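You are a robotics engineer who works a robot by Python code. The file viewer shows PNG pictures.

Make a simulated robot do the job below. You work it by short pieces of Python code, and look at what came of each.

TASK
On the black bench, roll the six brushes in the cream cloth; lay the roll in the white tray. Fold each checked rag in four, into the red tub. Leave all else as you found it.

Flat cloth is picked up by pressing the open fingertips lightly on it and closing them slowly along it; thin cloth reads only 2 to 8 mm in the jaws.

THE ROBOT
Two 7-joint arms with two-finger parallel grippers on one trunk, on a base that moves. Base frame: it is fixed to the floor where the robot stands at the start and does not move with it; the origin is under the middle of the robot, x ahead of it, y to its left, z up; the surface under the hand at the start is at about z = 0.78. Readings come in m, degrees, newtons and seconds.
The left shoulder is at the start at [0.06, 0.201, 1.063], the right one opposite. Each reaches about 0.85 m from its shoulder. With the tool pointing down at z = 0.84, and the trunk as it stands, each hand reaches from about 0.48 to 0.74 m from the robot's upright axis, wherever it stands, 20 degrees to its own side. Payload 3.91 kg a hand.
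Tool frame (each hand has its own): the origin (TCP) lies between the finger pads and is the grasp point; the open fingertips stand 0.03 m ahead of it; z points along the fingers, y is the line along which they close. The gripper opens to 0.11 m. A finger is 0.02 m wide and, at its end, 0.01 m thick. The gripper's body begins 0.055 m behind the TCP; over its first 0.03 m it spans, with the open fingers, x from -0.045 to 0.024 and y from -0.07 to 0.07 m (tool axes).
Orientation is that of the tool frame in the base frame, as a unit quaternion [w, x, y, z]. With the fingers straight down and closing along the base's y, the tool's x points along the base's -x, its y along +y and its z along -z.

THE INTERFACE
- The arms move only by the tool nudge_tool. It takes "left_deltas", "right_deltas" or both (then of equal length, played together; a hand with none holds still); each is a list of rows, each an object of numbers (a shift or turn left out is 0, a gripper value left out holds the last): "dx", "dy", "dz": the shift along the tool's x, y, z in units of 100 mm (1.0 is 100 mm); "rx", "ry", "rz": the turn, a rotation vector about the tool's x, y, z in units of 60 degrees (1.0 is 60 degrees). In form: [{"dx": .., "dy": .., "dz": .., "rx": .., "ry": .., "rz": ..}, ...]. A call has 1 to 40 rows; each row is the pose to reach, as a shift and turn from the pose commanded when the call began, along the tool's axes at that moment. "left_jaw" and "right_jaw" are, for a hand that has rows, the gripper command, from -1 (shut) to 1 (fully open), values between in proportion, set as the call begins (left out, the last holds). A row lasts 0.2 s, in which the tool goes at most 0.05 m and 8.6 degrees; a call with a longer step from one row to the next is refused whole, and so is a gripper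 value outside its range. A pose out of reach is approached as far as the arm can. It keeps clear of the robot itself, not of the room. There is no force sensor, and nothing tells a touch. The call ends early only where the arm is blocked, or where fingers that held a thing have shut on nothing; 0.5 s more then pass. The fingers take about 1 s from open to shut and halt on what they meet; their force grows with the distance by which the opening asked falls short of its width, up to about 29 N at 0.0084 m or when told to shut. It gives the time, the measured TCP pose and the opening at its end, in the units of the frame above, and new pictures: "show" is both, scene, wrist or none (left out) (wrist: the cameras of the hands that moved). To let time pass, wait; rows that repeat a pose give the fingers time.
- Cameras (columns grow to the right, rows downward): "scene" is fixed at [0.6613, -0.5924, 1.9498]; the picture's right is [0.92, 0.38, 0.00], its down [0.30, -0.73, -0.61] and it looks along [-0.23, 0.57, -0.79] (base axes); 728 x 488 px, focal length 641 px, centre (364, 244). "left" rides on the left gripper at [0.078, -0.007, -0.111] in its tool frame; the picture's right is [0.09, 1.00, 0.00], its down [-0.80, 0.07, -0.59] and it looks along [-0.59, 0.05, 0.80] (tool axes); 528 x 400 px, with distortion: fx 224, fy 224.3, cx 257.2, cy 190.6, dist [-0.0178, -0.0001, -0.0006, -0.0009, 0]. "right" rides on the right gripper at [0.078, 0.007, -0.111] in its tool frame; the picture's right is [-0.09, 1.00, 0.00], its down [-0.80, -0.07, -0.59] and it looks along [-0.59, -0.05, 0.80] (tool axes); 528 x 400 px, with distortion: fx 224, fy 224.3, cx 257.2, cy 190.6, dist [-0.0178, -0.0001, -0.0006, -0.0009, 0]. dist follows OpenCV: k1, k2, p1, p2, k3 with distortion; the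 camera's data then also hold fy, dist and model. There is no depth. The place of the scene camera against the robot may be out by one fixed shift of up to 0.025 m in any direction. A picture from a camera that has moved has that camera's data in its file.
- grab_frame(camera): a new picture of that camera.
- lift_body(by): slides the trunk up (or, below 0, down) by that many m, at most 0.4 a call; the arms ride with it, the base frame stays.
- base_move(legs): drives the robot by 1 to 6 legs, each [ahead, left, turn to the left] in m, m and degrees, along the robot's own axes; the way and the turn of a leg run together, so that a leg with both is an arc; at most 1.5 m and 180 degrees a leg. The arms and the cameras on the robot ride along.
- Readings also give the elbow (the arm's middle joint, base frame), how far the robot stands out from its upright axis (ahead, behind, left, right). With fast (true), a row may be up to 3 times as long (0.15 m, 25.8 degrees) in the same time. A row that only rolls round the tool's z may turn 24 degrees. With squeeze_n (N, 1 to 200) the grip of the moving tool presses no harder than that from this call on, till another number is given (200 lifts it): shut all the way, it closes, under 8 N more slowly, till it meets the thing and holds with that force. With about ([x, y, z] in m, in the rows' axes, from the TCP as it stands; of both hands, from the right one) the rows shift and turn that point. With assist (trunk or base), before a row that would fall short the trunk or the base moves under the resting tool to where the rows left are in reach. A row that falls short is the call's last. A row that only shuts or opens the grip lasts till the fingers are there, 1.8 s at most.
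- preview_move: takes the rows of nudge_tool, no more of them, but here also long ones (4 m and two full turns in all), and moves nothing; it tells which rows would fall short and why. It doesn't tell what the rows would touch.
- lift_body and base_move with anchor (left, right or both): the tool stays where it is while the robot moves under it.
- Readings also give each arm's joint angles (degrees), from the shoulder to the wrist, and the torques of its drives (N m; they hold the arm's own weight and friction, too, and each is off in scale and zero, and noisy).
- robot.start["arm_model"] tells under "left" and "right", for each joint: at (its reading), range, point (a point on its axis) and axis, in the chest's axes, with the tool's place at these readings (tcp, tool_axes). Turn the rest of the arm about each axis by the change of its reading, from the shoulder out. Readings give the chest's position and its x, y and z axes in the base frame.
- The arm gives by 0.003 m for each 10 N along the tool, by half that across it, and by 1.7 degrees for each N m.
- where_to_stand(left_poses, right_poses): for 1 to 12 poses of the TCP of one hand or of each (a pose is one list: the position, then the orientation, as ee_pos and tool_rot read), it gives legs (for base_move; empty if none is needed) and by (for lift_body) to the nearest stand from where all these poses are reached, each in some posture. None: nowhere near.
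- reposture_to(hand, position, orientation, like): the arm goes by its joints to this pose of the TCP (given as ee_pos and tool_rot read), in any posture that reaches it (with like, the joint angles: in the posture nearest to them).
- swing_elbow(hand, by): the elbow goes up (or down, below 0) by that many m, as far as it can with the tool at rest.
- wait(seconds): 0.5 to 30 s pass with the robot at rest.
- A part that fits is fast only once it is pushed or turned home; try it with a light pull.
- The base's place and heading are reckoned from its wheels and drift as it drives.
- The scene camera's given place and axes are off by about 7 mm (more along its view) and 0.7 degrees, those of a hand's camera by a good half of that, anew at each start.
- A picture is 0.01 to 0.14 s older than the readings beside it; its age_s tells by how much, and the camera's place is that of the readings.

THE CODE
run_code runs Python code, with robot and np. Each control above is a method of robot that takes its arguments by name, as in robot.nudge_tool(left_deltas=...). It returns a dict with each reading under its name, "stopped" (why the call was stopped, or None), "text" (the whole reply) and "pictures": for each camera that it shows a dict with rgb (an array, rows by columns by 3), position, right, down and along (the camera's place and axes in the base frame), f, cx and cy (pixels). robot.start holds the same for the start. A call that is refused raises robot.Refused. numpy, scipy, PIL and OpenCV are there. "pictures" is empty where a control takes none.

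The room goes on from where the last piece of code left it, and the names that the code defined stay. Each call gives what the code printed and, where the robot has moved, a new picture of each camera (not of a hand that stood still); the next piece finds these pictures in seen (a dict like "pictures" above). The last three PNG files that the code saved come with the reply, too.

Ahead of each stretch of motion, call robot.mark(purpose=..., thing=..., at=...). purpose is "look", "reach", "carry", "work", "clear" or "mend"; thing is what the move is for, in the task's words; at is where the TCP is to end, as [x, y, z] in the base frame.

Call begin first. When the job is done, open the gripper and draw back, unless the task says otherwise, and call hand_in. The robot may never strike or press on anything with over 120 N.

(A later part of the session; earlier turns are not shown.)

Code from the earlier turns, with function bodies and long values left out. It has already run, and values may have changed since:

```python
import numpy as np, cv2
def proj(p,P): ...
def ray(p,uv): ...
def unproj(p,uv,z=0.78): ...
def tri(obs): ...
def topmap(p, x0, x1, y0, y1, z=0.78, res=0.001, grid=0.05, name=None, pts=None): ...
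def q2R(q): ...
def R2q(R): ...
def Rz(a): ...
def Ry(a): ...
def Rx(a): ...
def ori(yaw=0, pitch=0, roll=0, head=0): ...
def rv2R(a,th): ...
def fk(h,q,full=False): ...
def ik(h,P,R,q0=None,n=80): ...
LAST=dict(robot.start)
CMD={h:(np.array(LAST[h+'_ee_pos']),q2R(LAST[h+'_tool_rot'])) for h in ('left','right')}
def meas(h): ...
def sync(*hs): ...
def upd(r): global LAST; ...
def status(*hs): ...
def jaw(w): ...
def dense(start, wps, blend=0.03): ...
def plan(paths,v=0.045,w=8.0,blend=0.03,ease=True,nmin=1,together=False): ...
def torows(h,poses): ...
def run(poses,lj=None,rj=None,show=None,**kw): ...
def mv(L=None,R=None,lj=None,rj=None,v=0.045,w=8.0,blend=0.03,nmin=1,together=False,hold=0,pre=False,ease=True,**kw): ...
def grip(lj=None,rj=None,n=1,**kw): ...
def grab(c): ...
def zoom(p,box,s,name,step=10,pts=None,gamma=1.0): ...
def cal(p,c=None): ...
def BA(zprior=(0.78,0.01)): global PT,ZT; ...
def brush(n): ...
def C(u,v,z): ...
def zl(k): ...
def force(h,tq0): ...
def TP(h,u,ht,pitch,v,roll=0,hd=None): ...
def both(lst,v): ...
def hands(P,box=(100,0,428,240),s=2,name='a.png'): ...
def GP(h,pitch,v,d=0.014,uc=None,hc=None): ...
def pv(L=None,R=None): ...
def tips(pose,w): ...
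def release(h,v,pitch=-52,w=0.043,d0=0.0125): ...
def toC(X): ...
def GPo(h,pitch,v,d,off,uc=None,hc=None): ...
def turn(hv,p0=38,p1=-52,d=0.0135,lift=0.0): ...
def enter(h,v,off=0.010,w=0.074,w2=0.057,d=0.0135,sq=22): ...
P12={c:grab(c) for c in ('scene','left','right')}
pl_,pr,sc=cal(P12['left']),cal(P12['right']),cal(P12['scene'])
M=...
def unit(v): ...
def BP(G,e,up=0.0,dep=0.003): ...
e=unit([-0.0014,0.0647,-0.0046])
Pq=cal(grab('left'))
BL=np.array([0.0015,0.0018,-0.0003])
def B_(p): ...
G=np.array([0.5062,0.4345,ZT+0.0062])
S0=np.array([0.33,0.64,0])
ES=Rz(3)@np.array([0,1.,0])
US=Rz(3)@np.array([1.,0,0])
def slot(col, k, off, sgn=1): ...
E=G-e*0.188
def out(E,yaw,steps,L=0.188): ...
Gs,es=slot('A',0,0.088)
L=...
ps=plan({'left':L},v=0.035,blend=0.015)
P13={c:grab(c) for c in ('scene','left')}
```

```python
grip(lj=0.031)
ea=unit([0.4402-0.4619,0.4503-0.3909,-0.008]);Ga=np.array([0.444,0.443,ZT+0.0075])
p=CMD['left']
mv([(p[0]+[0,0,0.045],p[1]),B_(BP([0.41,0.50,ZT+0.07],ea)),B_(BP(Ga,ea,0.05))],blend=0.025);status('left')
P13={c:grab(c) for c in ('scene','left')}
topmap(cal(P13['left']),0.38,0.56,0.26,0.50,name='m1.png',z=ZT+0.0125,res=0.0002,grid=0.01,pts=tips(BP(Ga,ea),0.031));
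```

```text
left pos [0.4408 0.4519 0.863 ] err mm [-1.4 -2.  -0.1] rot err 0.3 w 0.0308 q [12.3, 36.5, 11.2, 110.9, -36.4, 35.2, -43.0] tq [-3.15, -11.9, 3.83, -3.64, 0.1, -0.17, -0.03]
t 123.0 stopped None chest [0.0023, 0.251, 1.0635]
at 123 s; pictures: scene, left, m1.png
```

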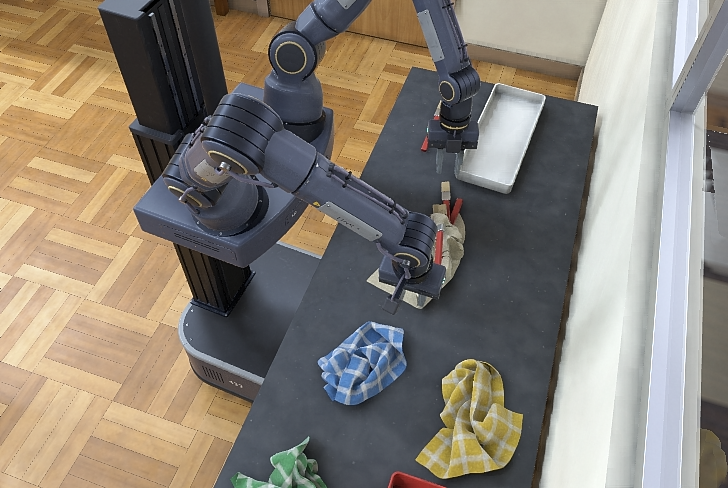

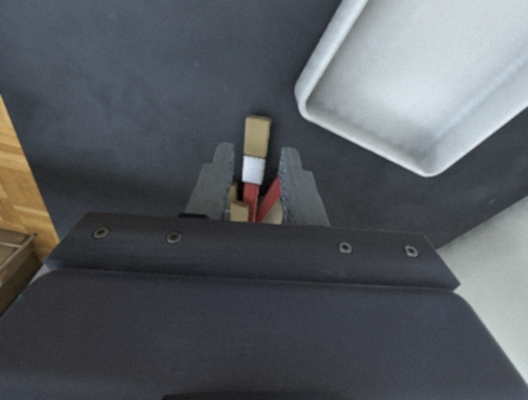

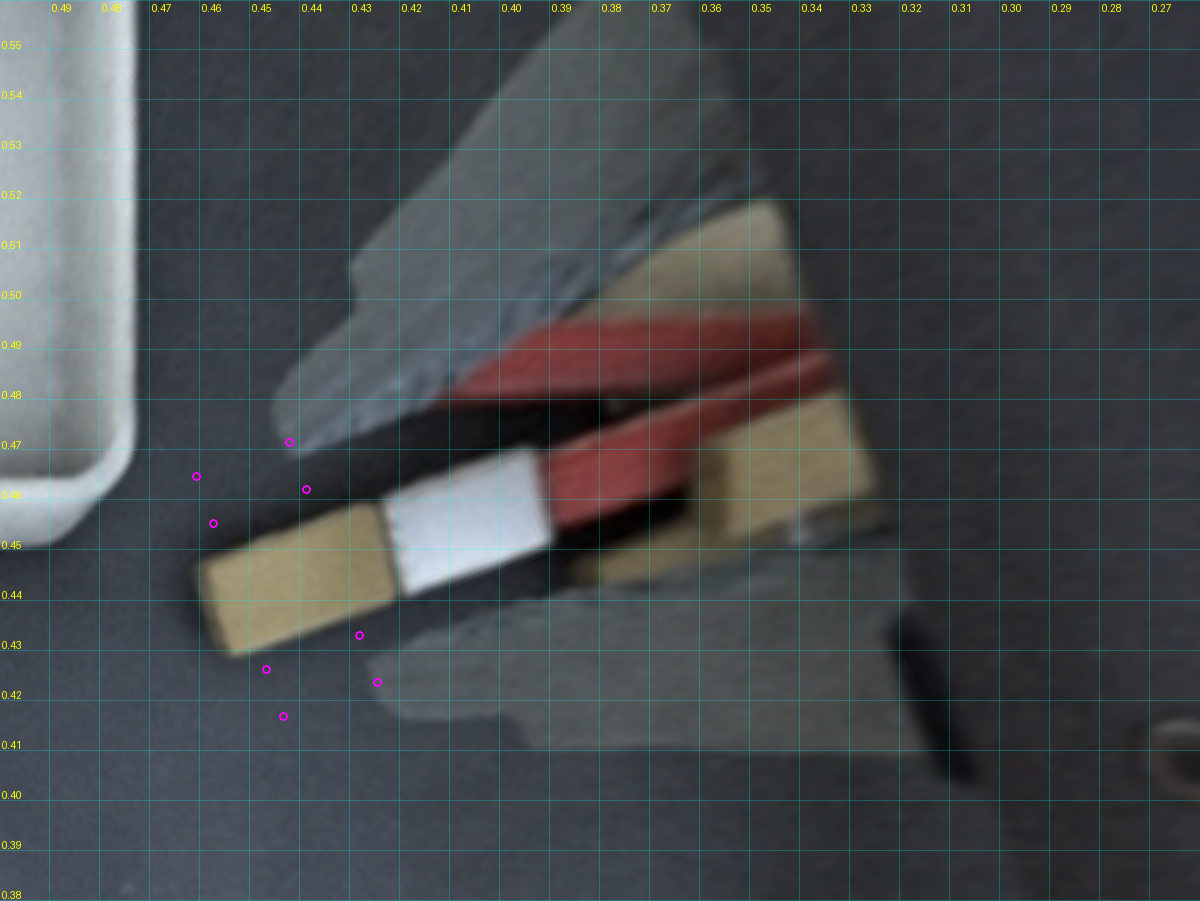

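```python
Ga=np.array([0.4455,0.436,ZT+0.008])
mv([B_(BP(Ga,ea,0.02)),B_(BP(Ga,ea))],v=0.022);grip(lj=0);status('left')
assert 0.016<LAST['left_gripper_width']<0.024
E=Ga-ea*0.179;print(E,E[2]-ZT)
Gs,es=slot('A',1,0.079)
L=out(E,21,[(0.008,0.03,0.028),(0.02,0.056,0.028),(0.07,0.066,0.03),(0.11,0.072,0.035)],0.179)+[B_(BP([0.36,0.65,ZT+0.075],es)),B_(BP(Gs,es,0.04)),B_(BP(Gs,es,0.006))]
ps=plan({'left':L},v=0.035,blend=0.015);ps['left']+=[B_(BP(Gs,es,0.002)),B_(BP(Gs,es))]
run(ps);status('left')
P13={c:grab(c) for c in ('scene','left')}
zoom(P13['scene'],(380,100,520,330),5,'b.png',10);
```

```text
left pos [0.4441 0.4392 0.8144] err mm [-1.7 -1.8  0.4] rot err 0.2 w 0.0207 q [9.5, 44.3, 6.8, 109.7, -40.6, 28.3, -38.4] tq [-3.52, -12.15, 3.24, -3.71, 0.03, -0.09, 0.03]
t 124.9 stopped None chest [0.0024, 0.2509, 1.0635]
[0.50643629 0.26919744 0.8099724 ] 0.030464990845667672
left pos [0.3405 0.7209 0.8231] err mm [-1.3 -0.6  1. ] rot err 0.3 w 0.0203 q [46.7, 30.7, 3.6, 107.1, -31.7, 31.8, -104.8] tq [-2.81, -12.61, 1.53, -3.58, -0.14, -0.06, 0.08]
t 128.2 stopped None chest [0.002, 0.2516, 1.0635]
at 128 s; pictures: scene, left, b.png
```

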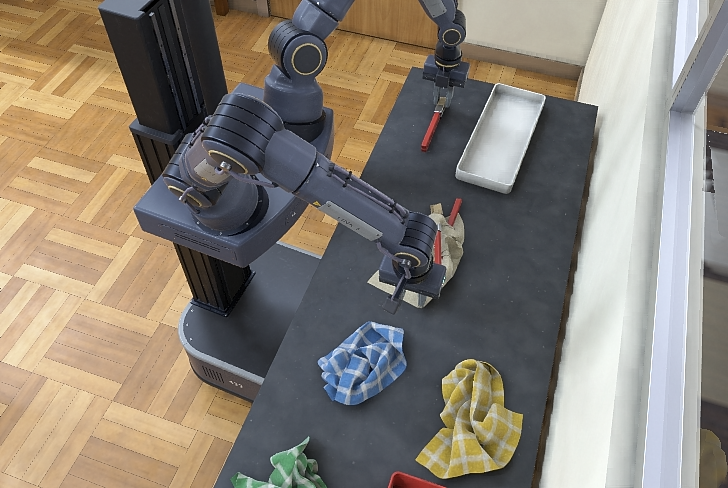

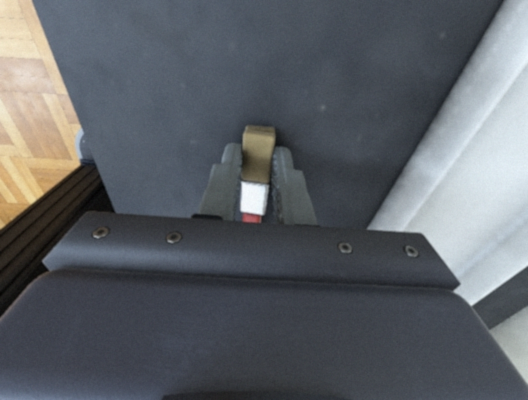

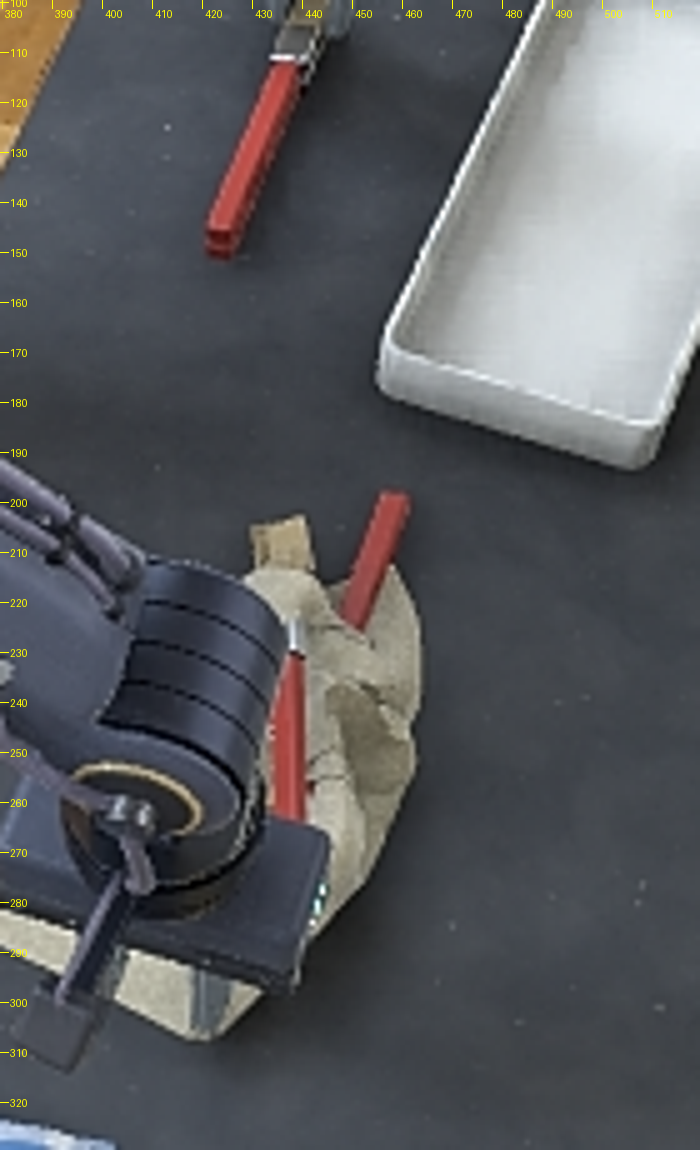

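```python
grip(lj=0.03)
eg=Rz(2)@np.array([0,1.,0]);Gg=np.array([0.486,0.385,ZT+0.0055])
p=CMD['left']
mv([(p[0]+[0,0,0.045],p[1]),B_(BP([0.44,0.46,ZT+0.08],eg)),B_(BP(Gg+[0,-0.02,0],eg,0.075))],blend=0.025);status('left')
P13={c:grab(c) for c in ('scene','left')}
topmap(cal(P13['left']),0.38,0.56,0.2,0.46,name='m1.png',z=ZT+0.0105,res=0.0002,grid=0.01,pts=tips(BP(Gg,eg),0.028))
zoom(P13['left'],(170,40,330,230),6,'a.png',10);
```

```text
left pos [0.4864 0.3657 0.8865] err mm [-1.1 -1.1 -0.2] rot err 0.1 w 0.0304 q [-5.5, 44.7, 8.7, 96.8, -35.1, 48.9, -50.0] tq [-3.58, -12.06, 3.35, -5.96, -0.1, -0.05, 0.0]
t 132.2 stopped None chest [0.0025, 0.2507, 1.0635]
at 132 s; pictures: scene, left, m1.png, a.png
```

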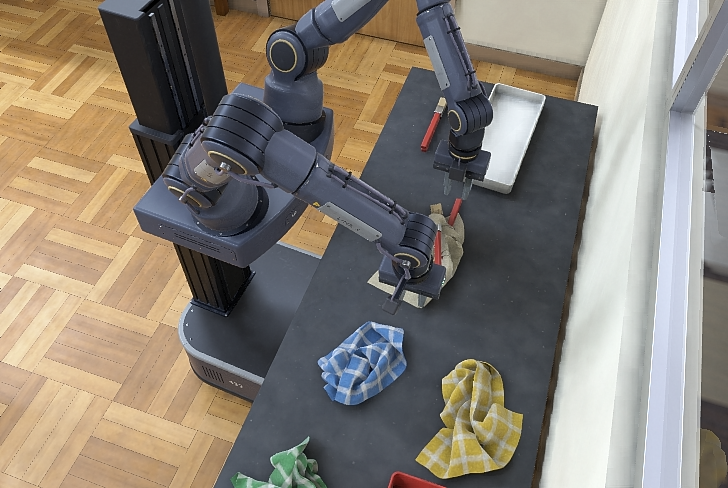

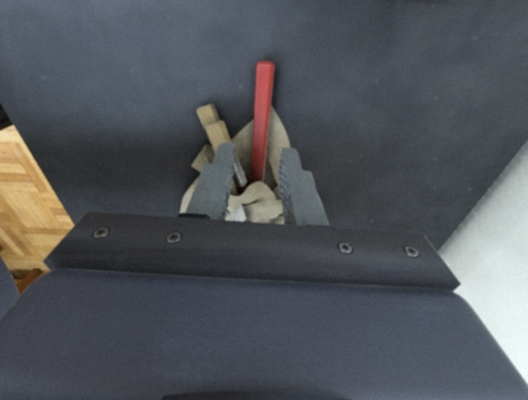

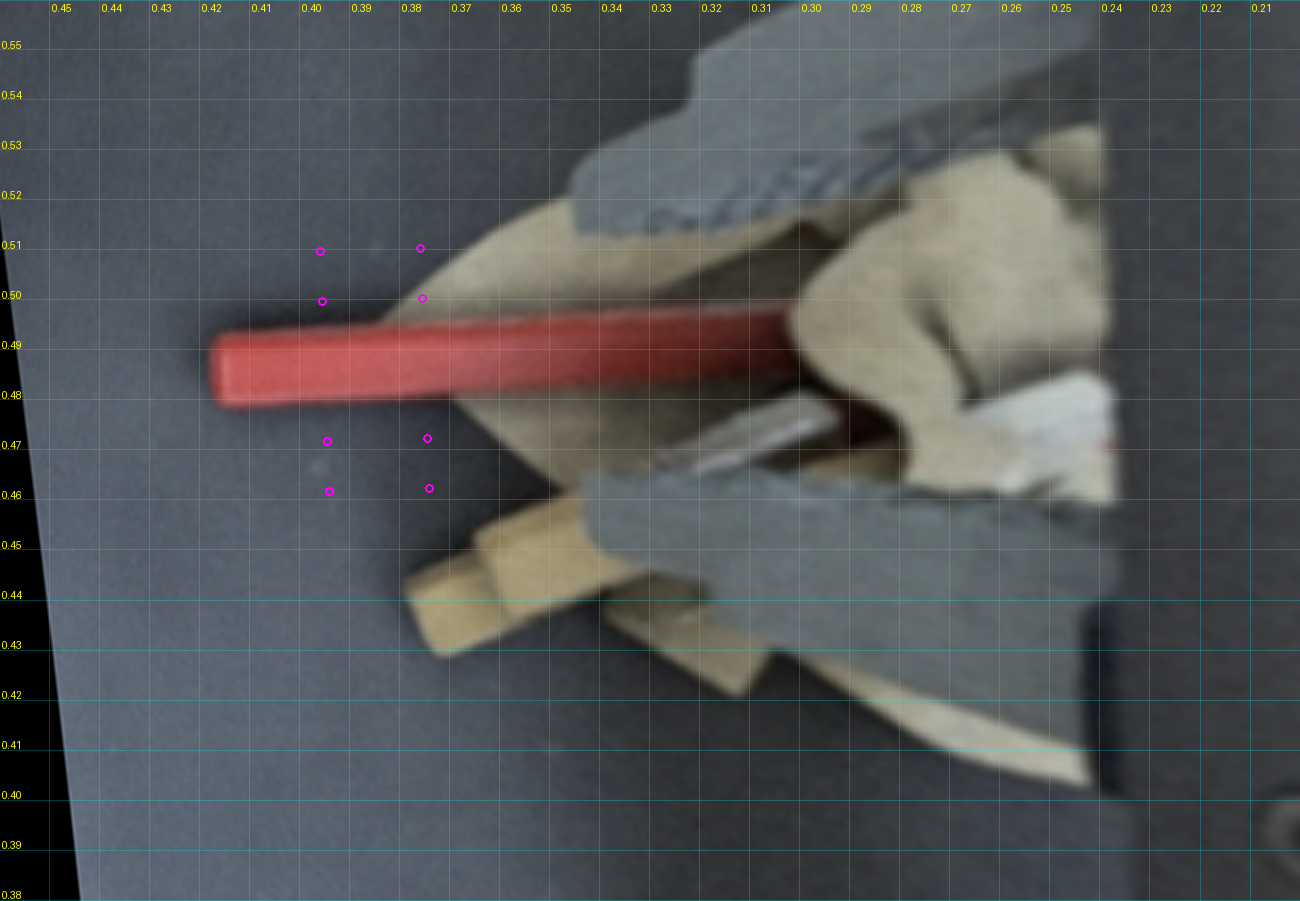

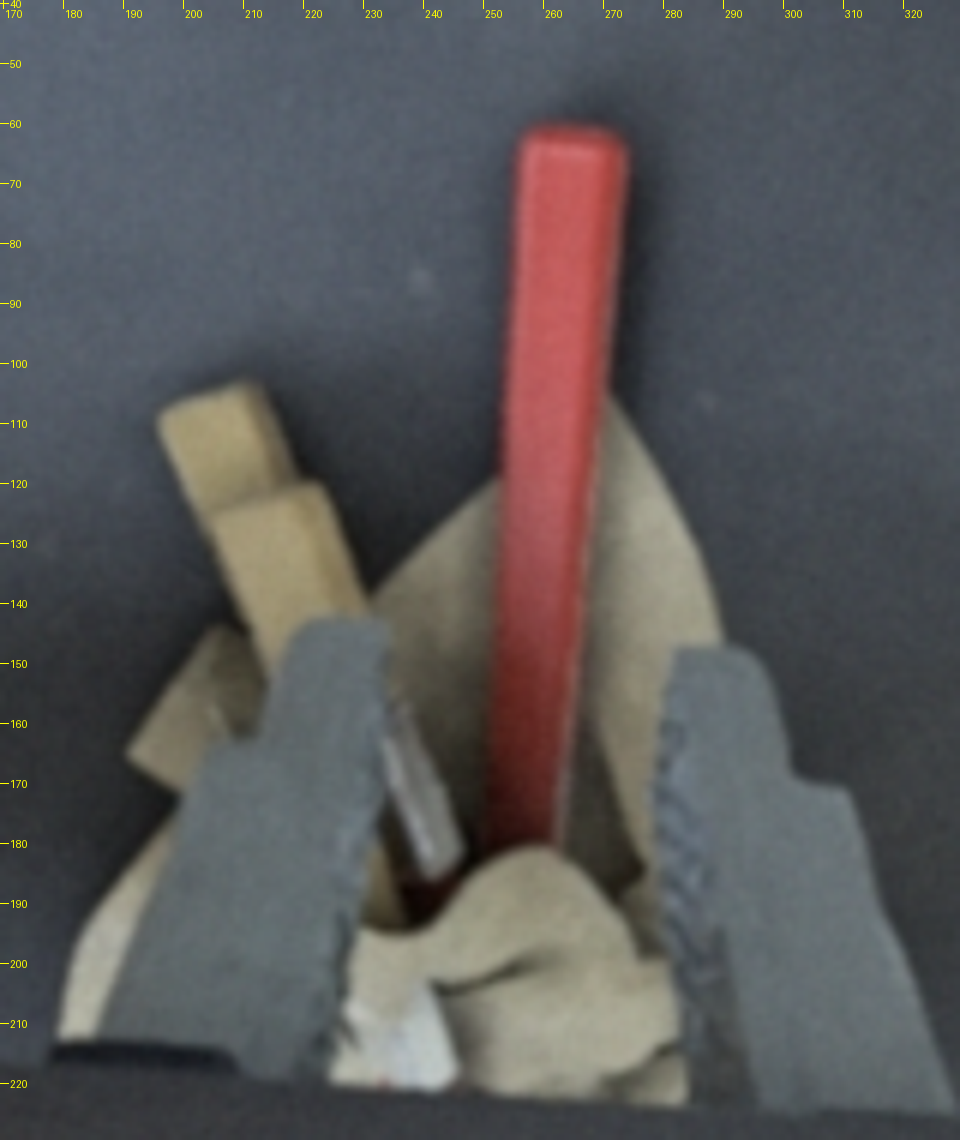

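```python
pl_,sc=cal(P13['left']),cal(P13['scene'])
for k,a in dict(d_t=(203.5,107),e_t=(212.5,123),e_fhR=(242,183.5),e_fbR=(232,158)).items():
    print(k,[(h,np.round(unproj(pl_,a,ZT+h)[:2],4).tolist(),np.round(proj(sc,unproj(pl_,a,ZT+h)),1).tolist()) for h in (0.011,0.021,0.027)])
zoom(P13['scene'],(415,190,475,240),20,'b.png',5,gamma=0.85);
```

```text
d_t [(0.011, [0.4358, 0.3752], [432.9, 204.2]), (0.021, [0.4378, 0.3784], [434.6, 200.7]), (0.027, [0.4391, 0.3803], [435.6, 198.6])]
e_t [(0.011, [0.4439, 0.3615], [434.3, 209.3]), (0.021, [0.4455, 0.3653], [435.9, 205.5]), (0.027, [0.4465, 0.3676], [436.8, 203.3])]
e_fhR [(0.011, [0.4768, 0.2963], [438.7, 233.6]), (0.021, [0.4768, 0.3033], [440.1, 228.6]), (0.027, [0.4769, 0.3075], [441.0, 225.6])]
e_fbR [(0.011, [0.464, 0.3269], [437.7, 222.3]), (0.021, [0.4647, 0.3324], [439.1, 217.9]), (0.027, [0.4651, 0.3357], [440.0, 215.3])]
at 132 s; pictures: b.png
```

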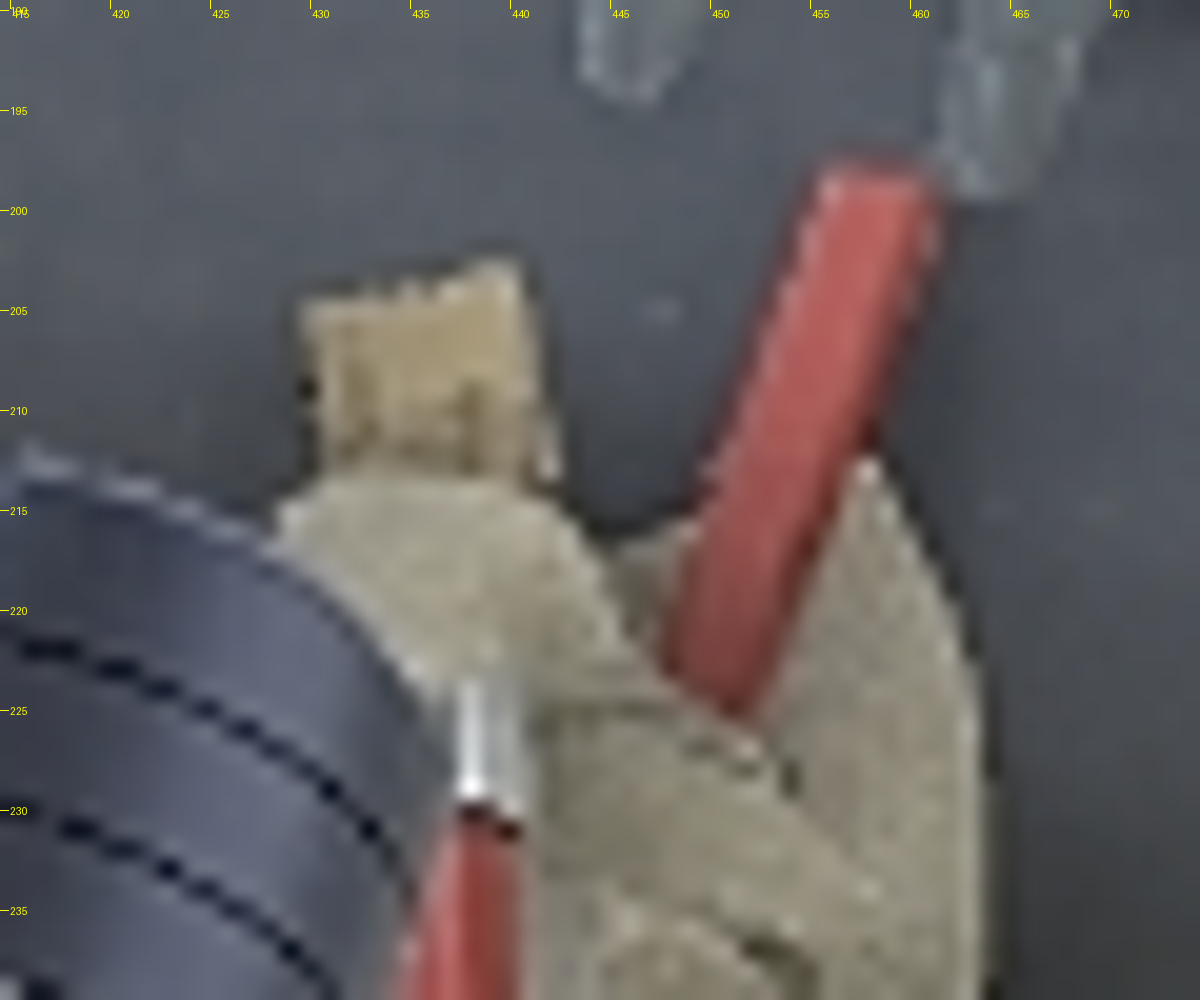

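```python
ed=unit(Rz(21.5)@np.array([0,1.,-0.09]));Gd=np.array([0.4475,0.355,ZT+0.008])
mv([B_(BP(Gd,ed,0.05)),B_(BP(Gd,ed,0.028))],lj=0.041,v=0.03)
Pq=cal(grab('left'));topmap(Pq,0.40,0.52,0.28,0.42,name='m1.png',z=ZT+0.022,res=0.00015,grid=0.01,pts=tips(BP(Gd,ed),0.041));
```

```text
at 134 s; pictures: scene, left, m1.png
```

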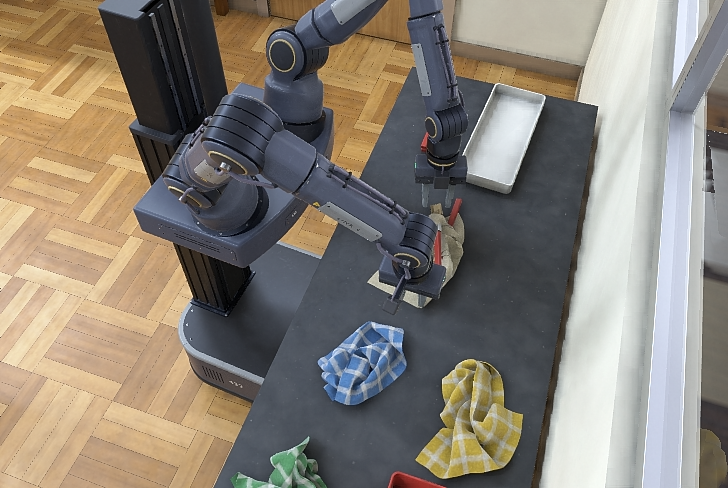

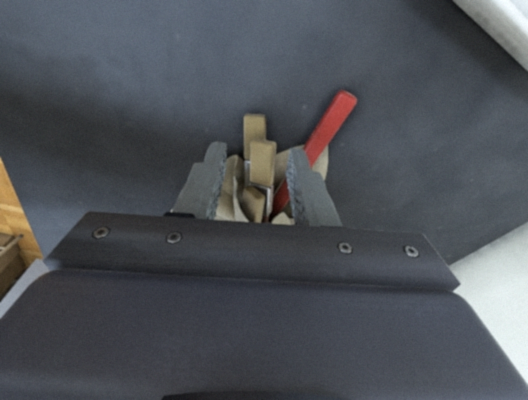

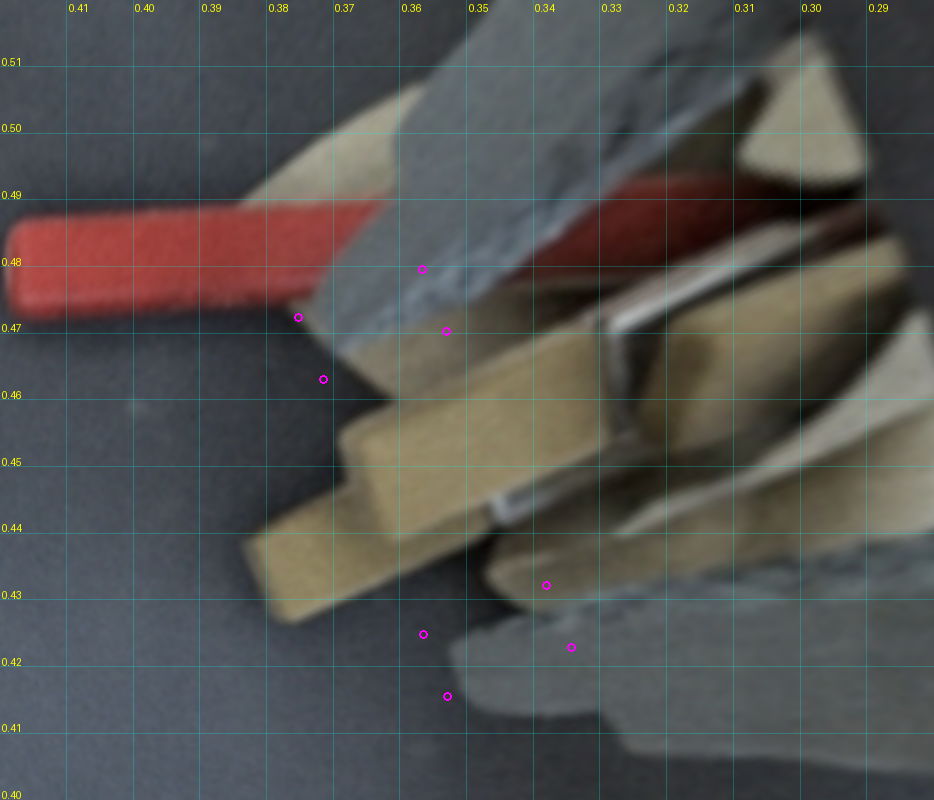

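```python
Gd=Gd+ed*0.0065+[-0.001,0,0]
mv([B_(BP(Gd,ed,0.015)),B_(BP(Gd,ed))],lj=0.038,v=0.016);grip(lj=0);status('left')
assert 0.016<LAST['left_gripper_width']<0.026
E=Gd-ed*0.186;print(E,E[2]-ZT)
L=out(E,21.5,[(0.03,0.012,0.024),(0.08,0.024,0.024),(0.13,0.04,0.028),(0.16,0.075,0.075)],0.186)
mv(L,v=0.03,blend=0.015);status('left')
P13={c:grab(c) for c in ('scene','left')}
zoom(P13['scene'],(380,100,520,330),5,'b.png',10);
```

```text
left pos [0.4436 0.3642 0.8132] err mm [-1.1 -0.9 -0.3] rot err 0.4 w 0.0203 q [-7.7, 49.1, -0.1, 108.0, -35.7, 27.6, -28.2] tq [-4.11, -12.09, 2.86, -3.78, 0.0, -0.06, -0.01]
t 135.6 stopped None chest [0.0025, 0.2507, 1.0635]
[0.51202214 0.18866236 0.80359738] 0.024089967059512274
left pos [0.3861 0.5108 0.8808] err mm [-0.6 -1.6 -0.4] rot err 0.2 w 0.0199 q [7.6, 26.8, -1.1, 119.4, -34.8, 35.8, -47.9] tq [-3.22, -9.76, 2.46, -4.17, 0.06, -0.01, 0.09]
t 138.3 stopped None chest [0.0022, 0.2511, 1.0635]
at 138 s; pictures: scene, left, b.png
```

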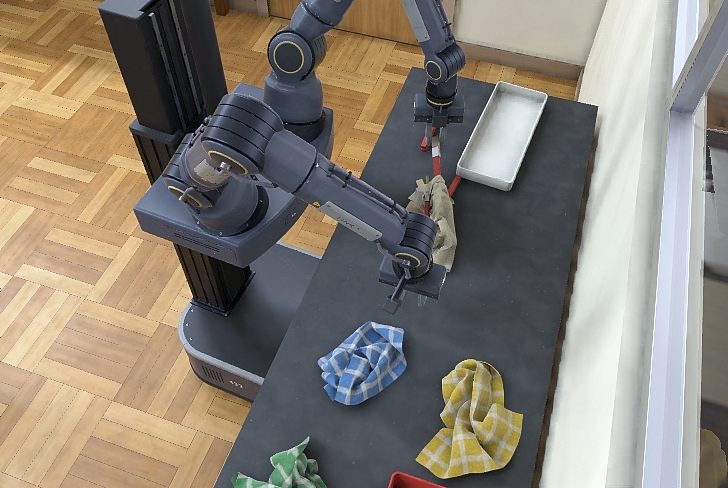

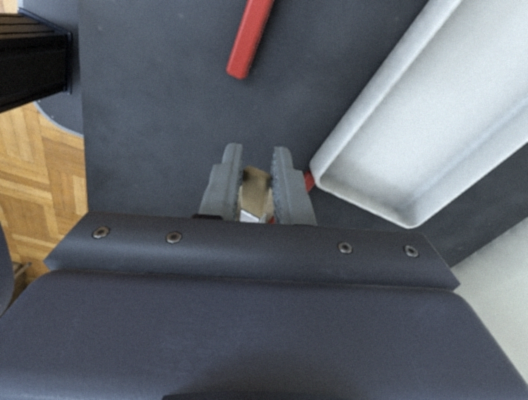

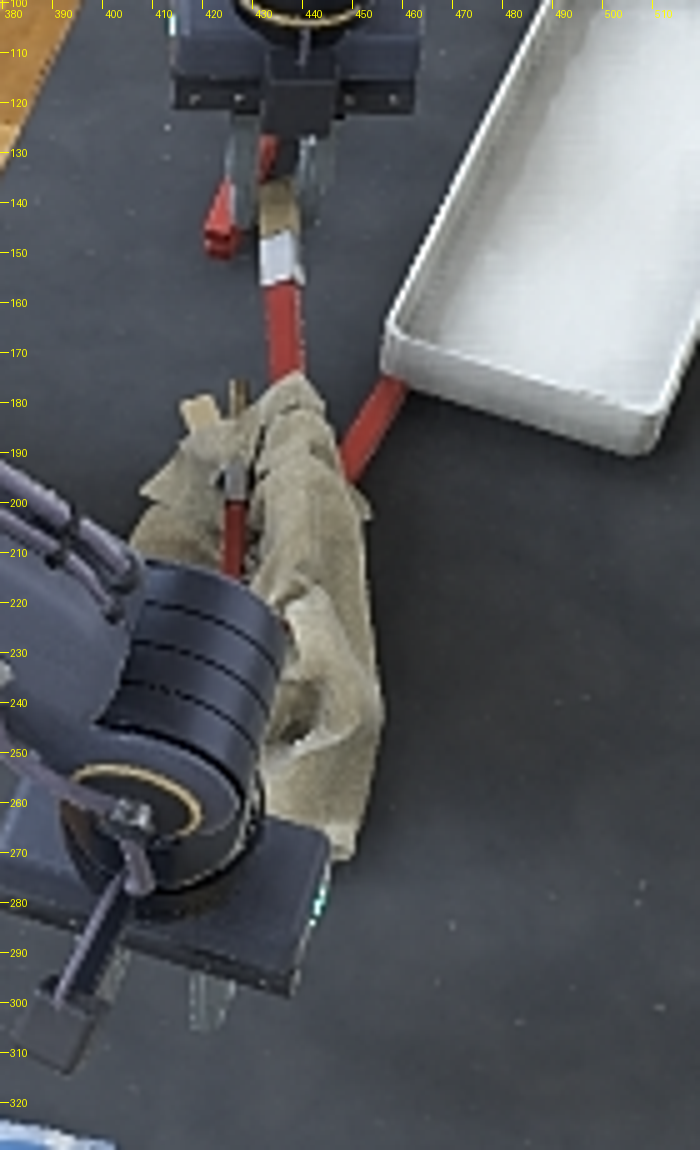

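```python
robot.mark(purpose='mend',thing='cream cloth',at=[0.49,0.22,0.91])
mv(R=[([0.48,0.235,0.925],ori(90+10))],rj=0.04);status()
P14={c:grab(c) for c in ('scene','left','right')}
topmap(cal(P14['right']),0.30,0.60,0.1,0.5,name='m1.png',z=ZT+0.01,res=0.0003,grid=0.02)
zoom(P14['right'],(130,40,400,230),6,'a.png',10)
zoom(P14['scene'],(370,130,500,300),7,'b.png',10);
```

```text
left pos [0.386  0.5111 0.8811] err mm [-0.7 -1.3 -0.1] rot err 0.1 w 0.0199 q [7.6, 26.8, -1.1, 119.4, -34.8, 35.8, -47.9] tq [-3.0, -9.35, 2.25, -4.47, -0.02, -0.08, 0.07]
right pos [0.4786 0.234  0.9255] err mm [-1.4 -1.   0.5] rot err 0.3 w 0.0398 q [-25.8, 47.5, -0.5, 89.7, -22.1, 53.7, -60.4] tq [-4.86, -14.79, 1.34, -4.82, -0.05, -0.01, -0.07]
t 140.7 stopped None chest [0.0022, 0.2516, 1.0635]
at 141 s; pictures: scene, right, m1.png, a.png, b.png
```

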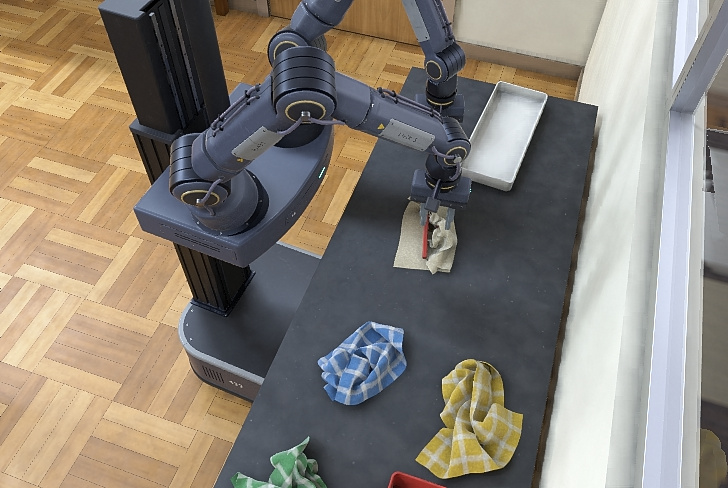

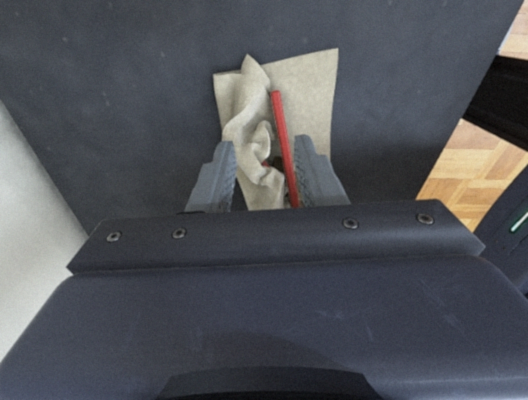

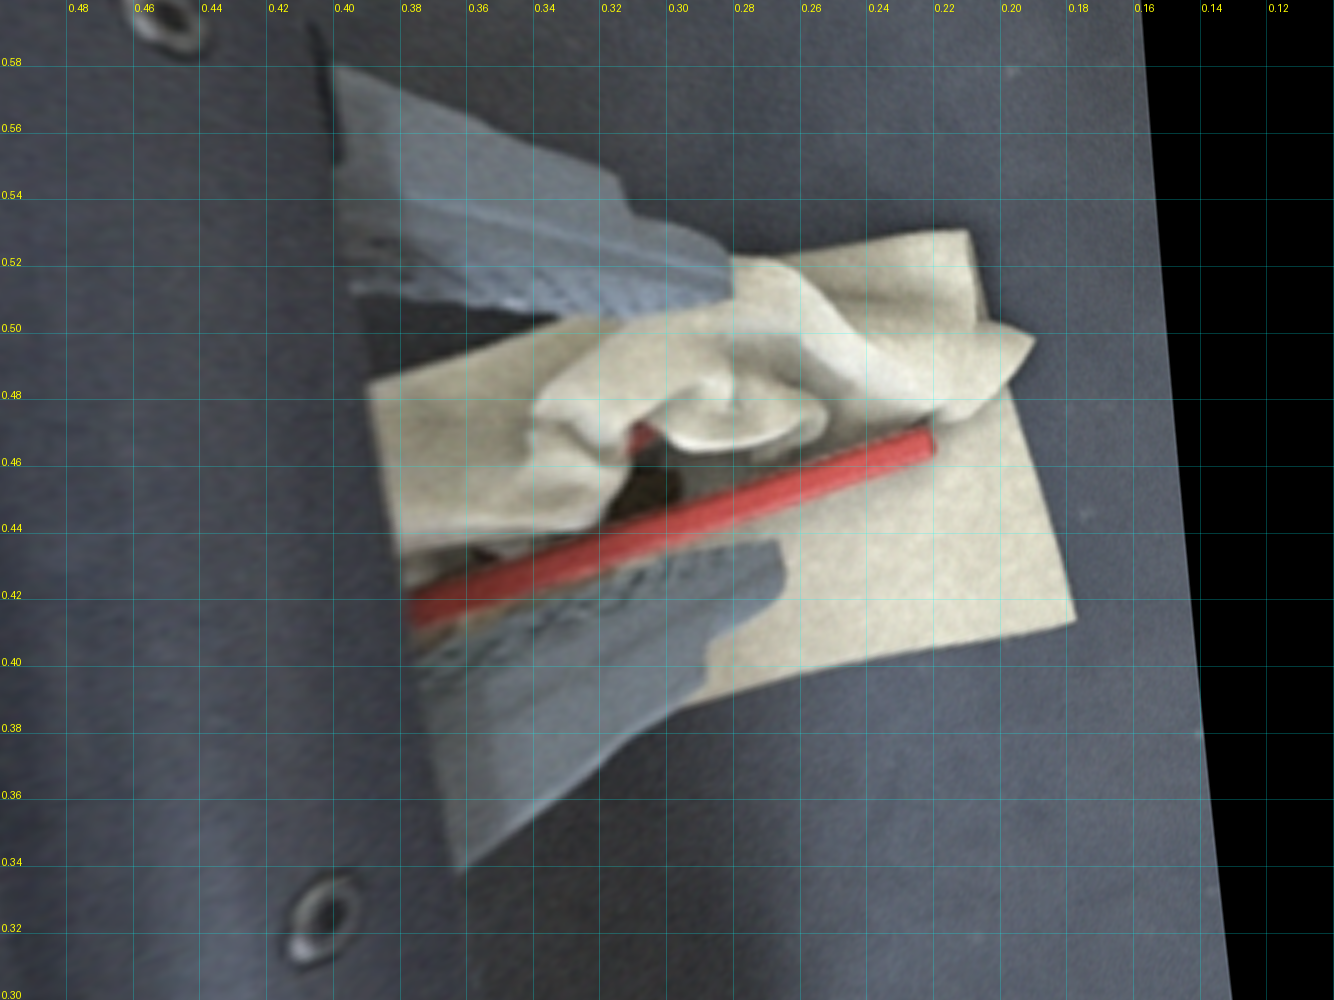

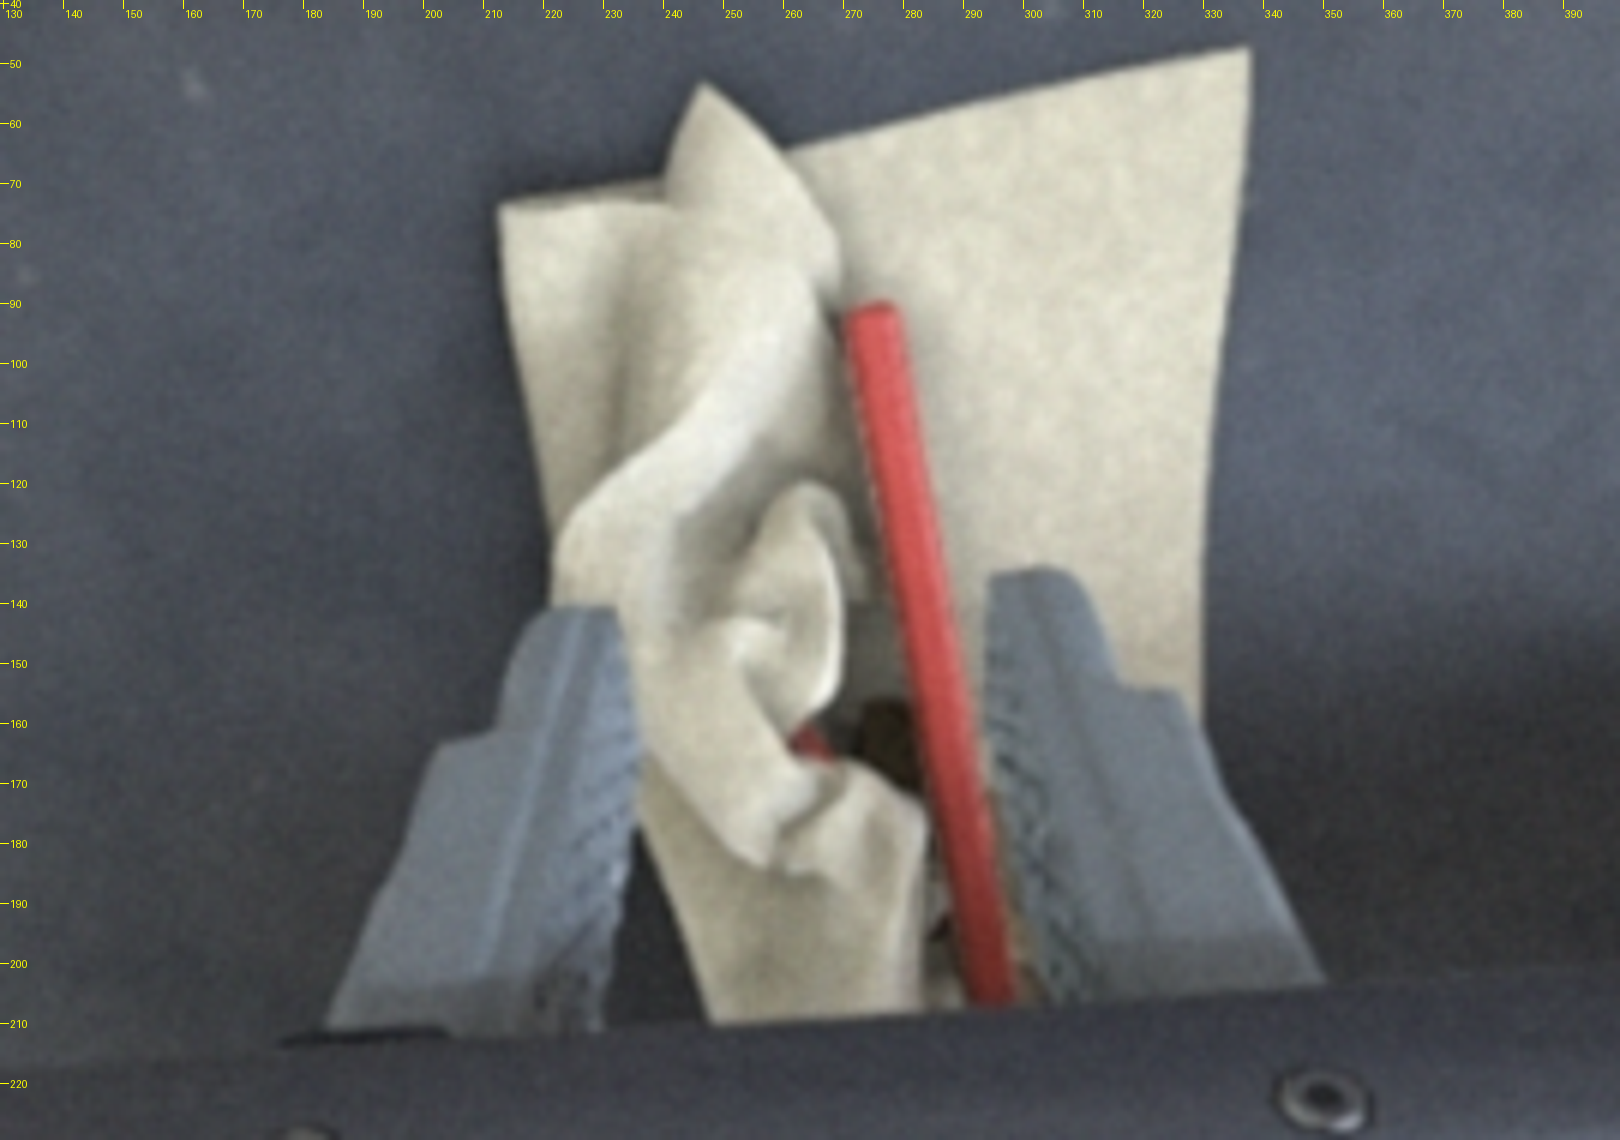

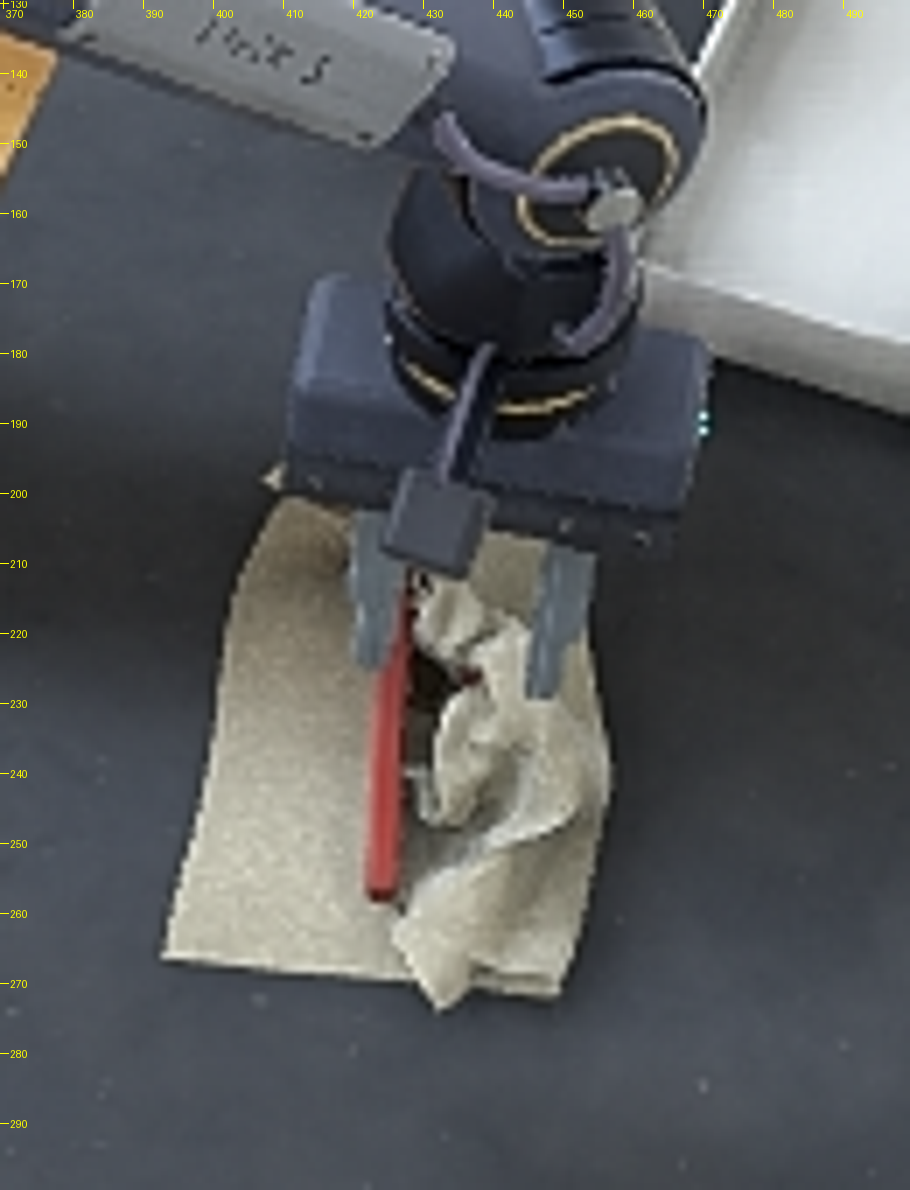

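```python
o=ori(90+12)
mv(R=[([0.511,0.228,0.86],o),([0.511,0.228,0.8125],o)],v=0.03)
grip(rj=0,squeeze_n=15);status('right')
mv(R=[([0.518,0.21,0.83],o),([0.555,0.10,0.83],o)],v=0.025);status()
P14={c:grab(c) for c in ('scene','left','right')}
zoom(P14['scene'],(370,110,520,330),6,'b.png',10);
```

```text
right pos [0.5105 0.2272 0.8133] err mm [-0.5 -0.8  0.8] rot err 0.2 w 0.0027 q [-20.3, 62.6, -2.0, 83.5, -25.4, 43.5, -63.2] tq [-5.45, -16.18, 1.26, -3.5, -0.01, -0.06, -0.05]
t 144.0 stopped None chest [0.0023, 0.2517, 1.0635]
left pos [0.386  0.5108 0.8813] err mm [-0.7 -1.6  0.1] rot err 0.0 w 0.0199 q [7.7, 26.7, -1.0, 119.5, -34.7, 35.7, -48.0] tq [-2.82, -9.53, 2.2, -4.42, -0.06, -0.03, 0.0]
right pos [0.5543 0.0999 0.8302] err mm [-0.7 -0.1  0.2] rot err 0.1 w 0.0027 q [-5.4, 56.8, -1.0, 80.5, -26.4, 47.5, -78.9] tq [-6.27, -16.68, 1.51, -4.58, 0.0, 0.06, 0.01]
t 146.4 stopped None chest [0.0024, 0.2514, 1.0635]
at 146 s; pictures: scene, right, b.png
```

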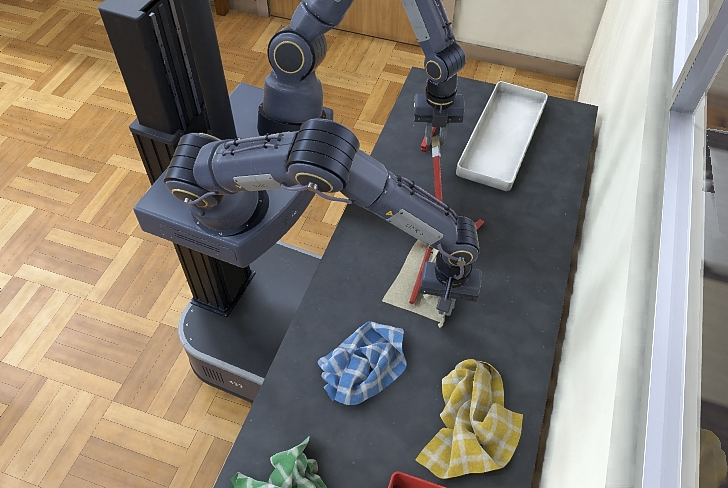

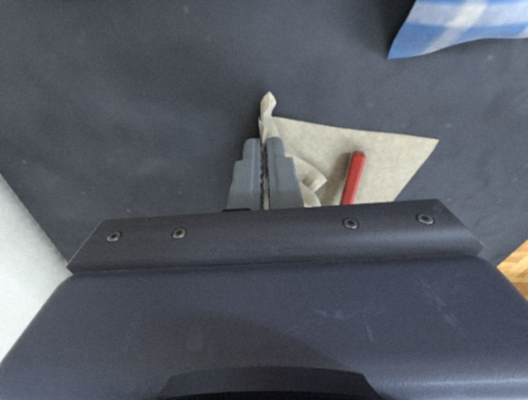

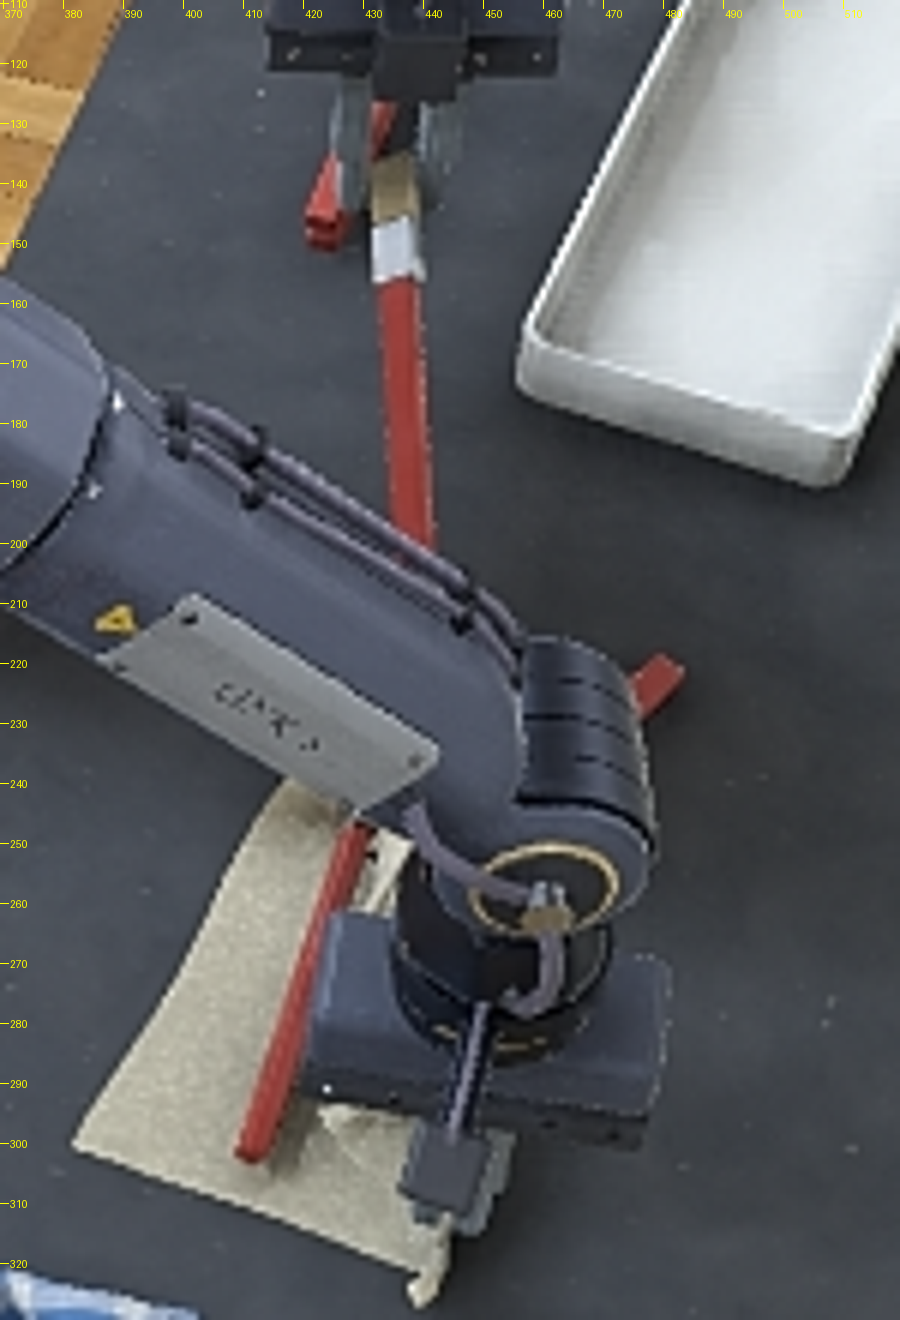

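```python
Gs,es=slot('A',2,0.0945,-1);Gs=Gs-[0,0,0.0105]
def yawdir(a): return Rz(a)@np.array([0,1.,0])
L=[B_(BP([0.375,0.52,ZT+0.075],yawdir(75))),B_(BP([0.36,0.535,ZT+0.07],yawdir(130))),B_(BP(Gs,es,0.025))]
robot.mark(purpose='mend',thing='brushes',at=BP(Gs,es)[0].tolist())
if pv(L):
    mv(L,w=8.3,blend=0.01);status('left')
    P14={c:grab(c) for c in ('scene','left')}
    sc=cal(P14['scene']);t,R=meas('left')
    pts=[t+R@np.array([x,0,0.0115]) for x in(0.0055,-0.03,-0.06,-0.1945)]
    zoom(P14['scene'],(400,70,470,170),10,'b.png',10,proj(sc,pts));
```

```text
every row is in reach
left pos [0.3504 0.5466 0.8467] err mm [-0.5 -1.6 -0. ] rot err 0.4 w 0.0199 q [-13.4, 33.3, -37.7, 124.9, 1.1, 20.9, 74.2] tq [-3.22, -8.26, -0.73, -3.08, -0.04, -0.09, 0.01]
t 151.0 stopped None chest [0.0025, 0.2513, 1.0635]
at 151 s; pictures: scene, left, b.png
```

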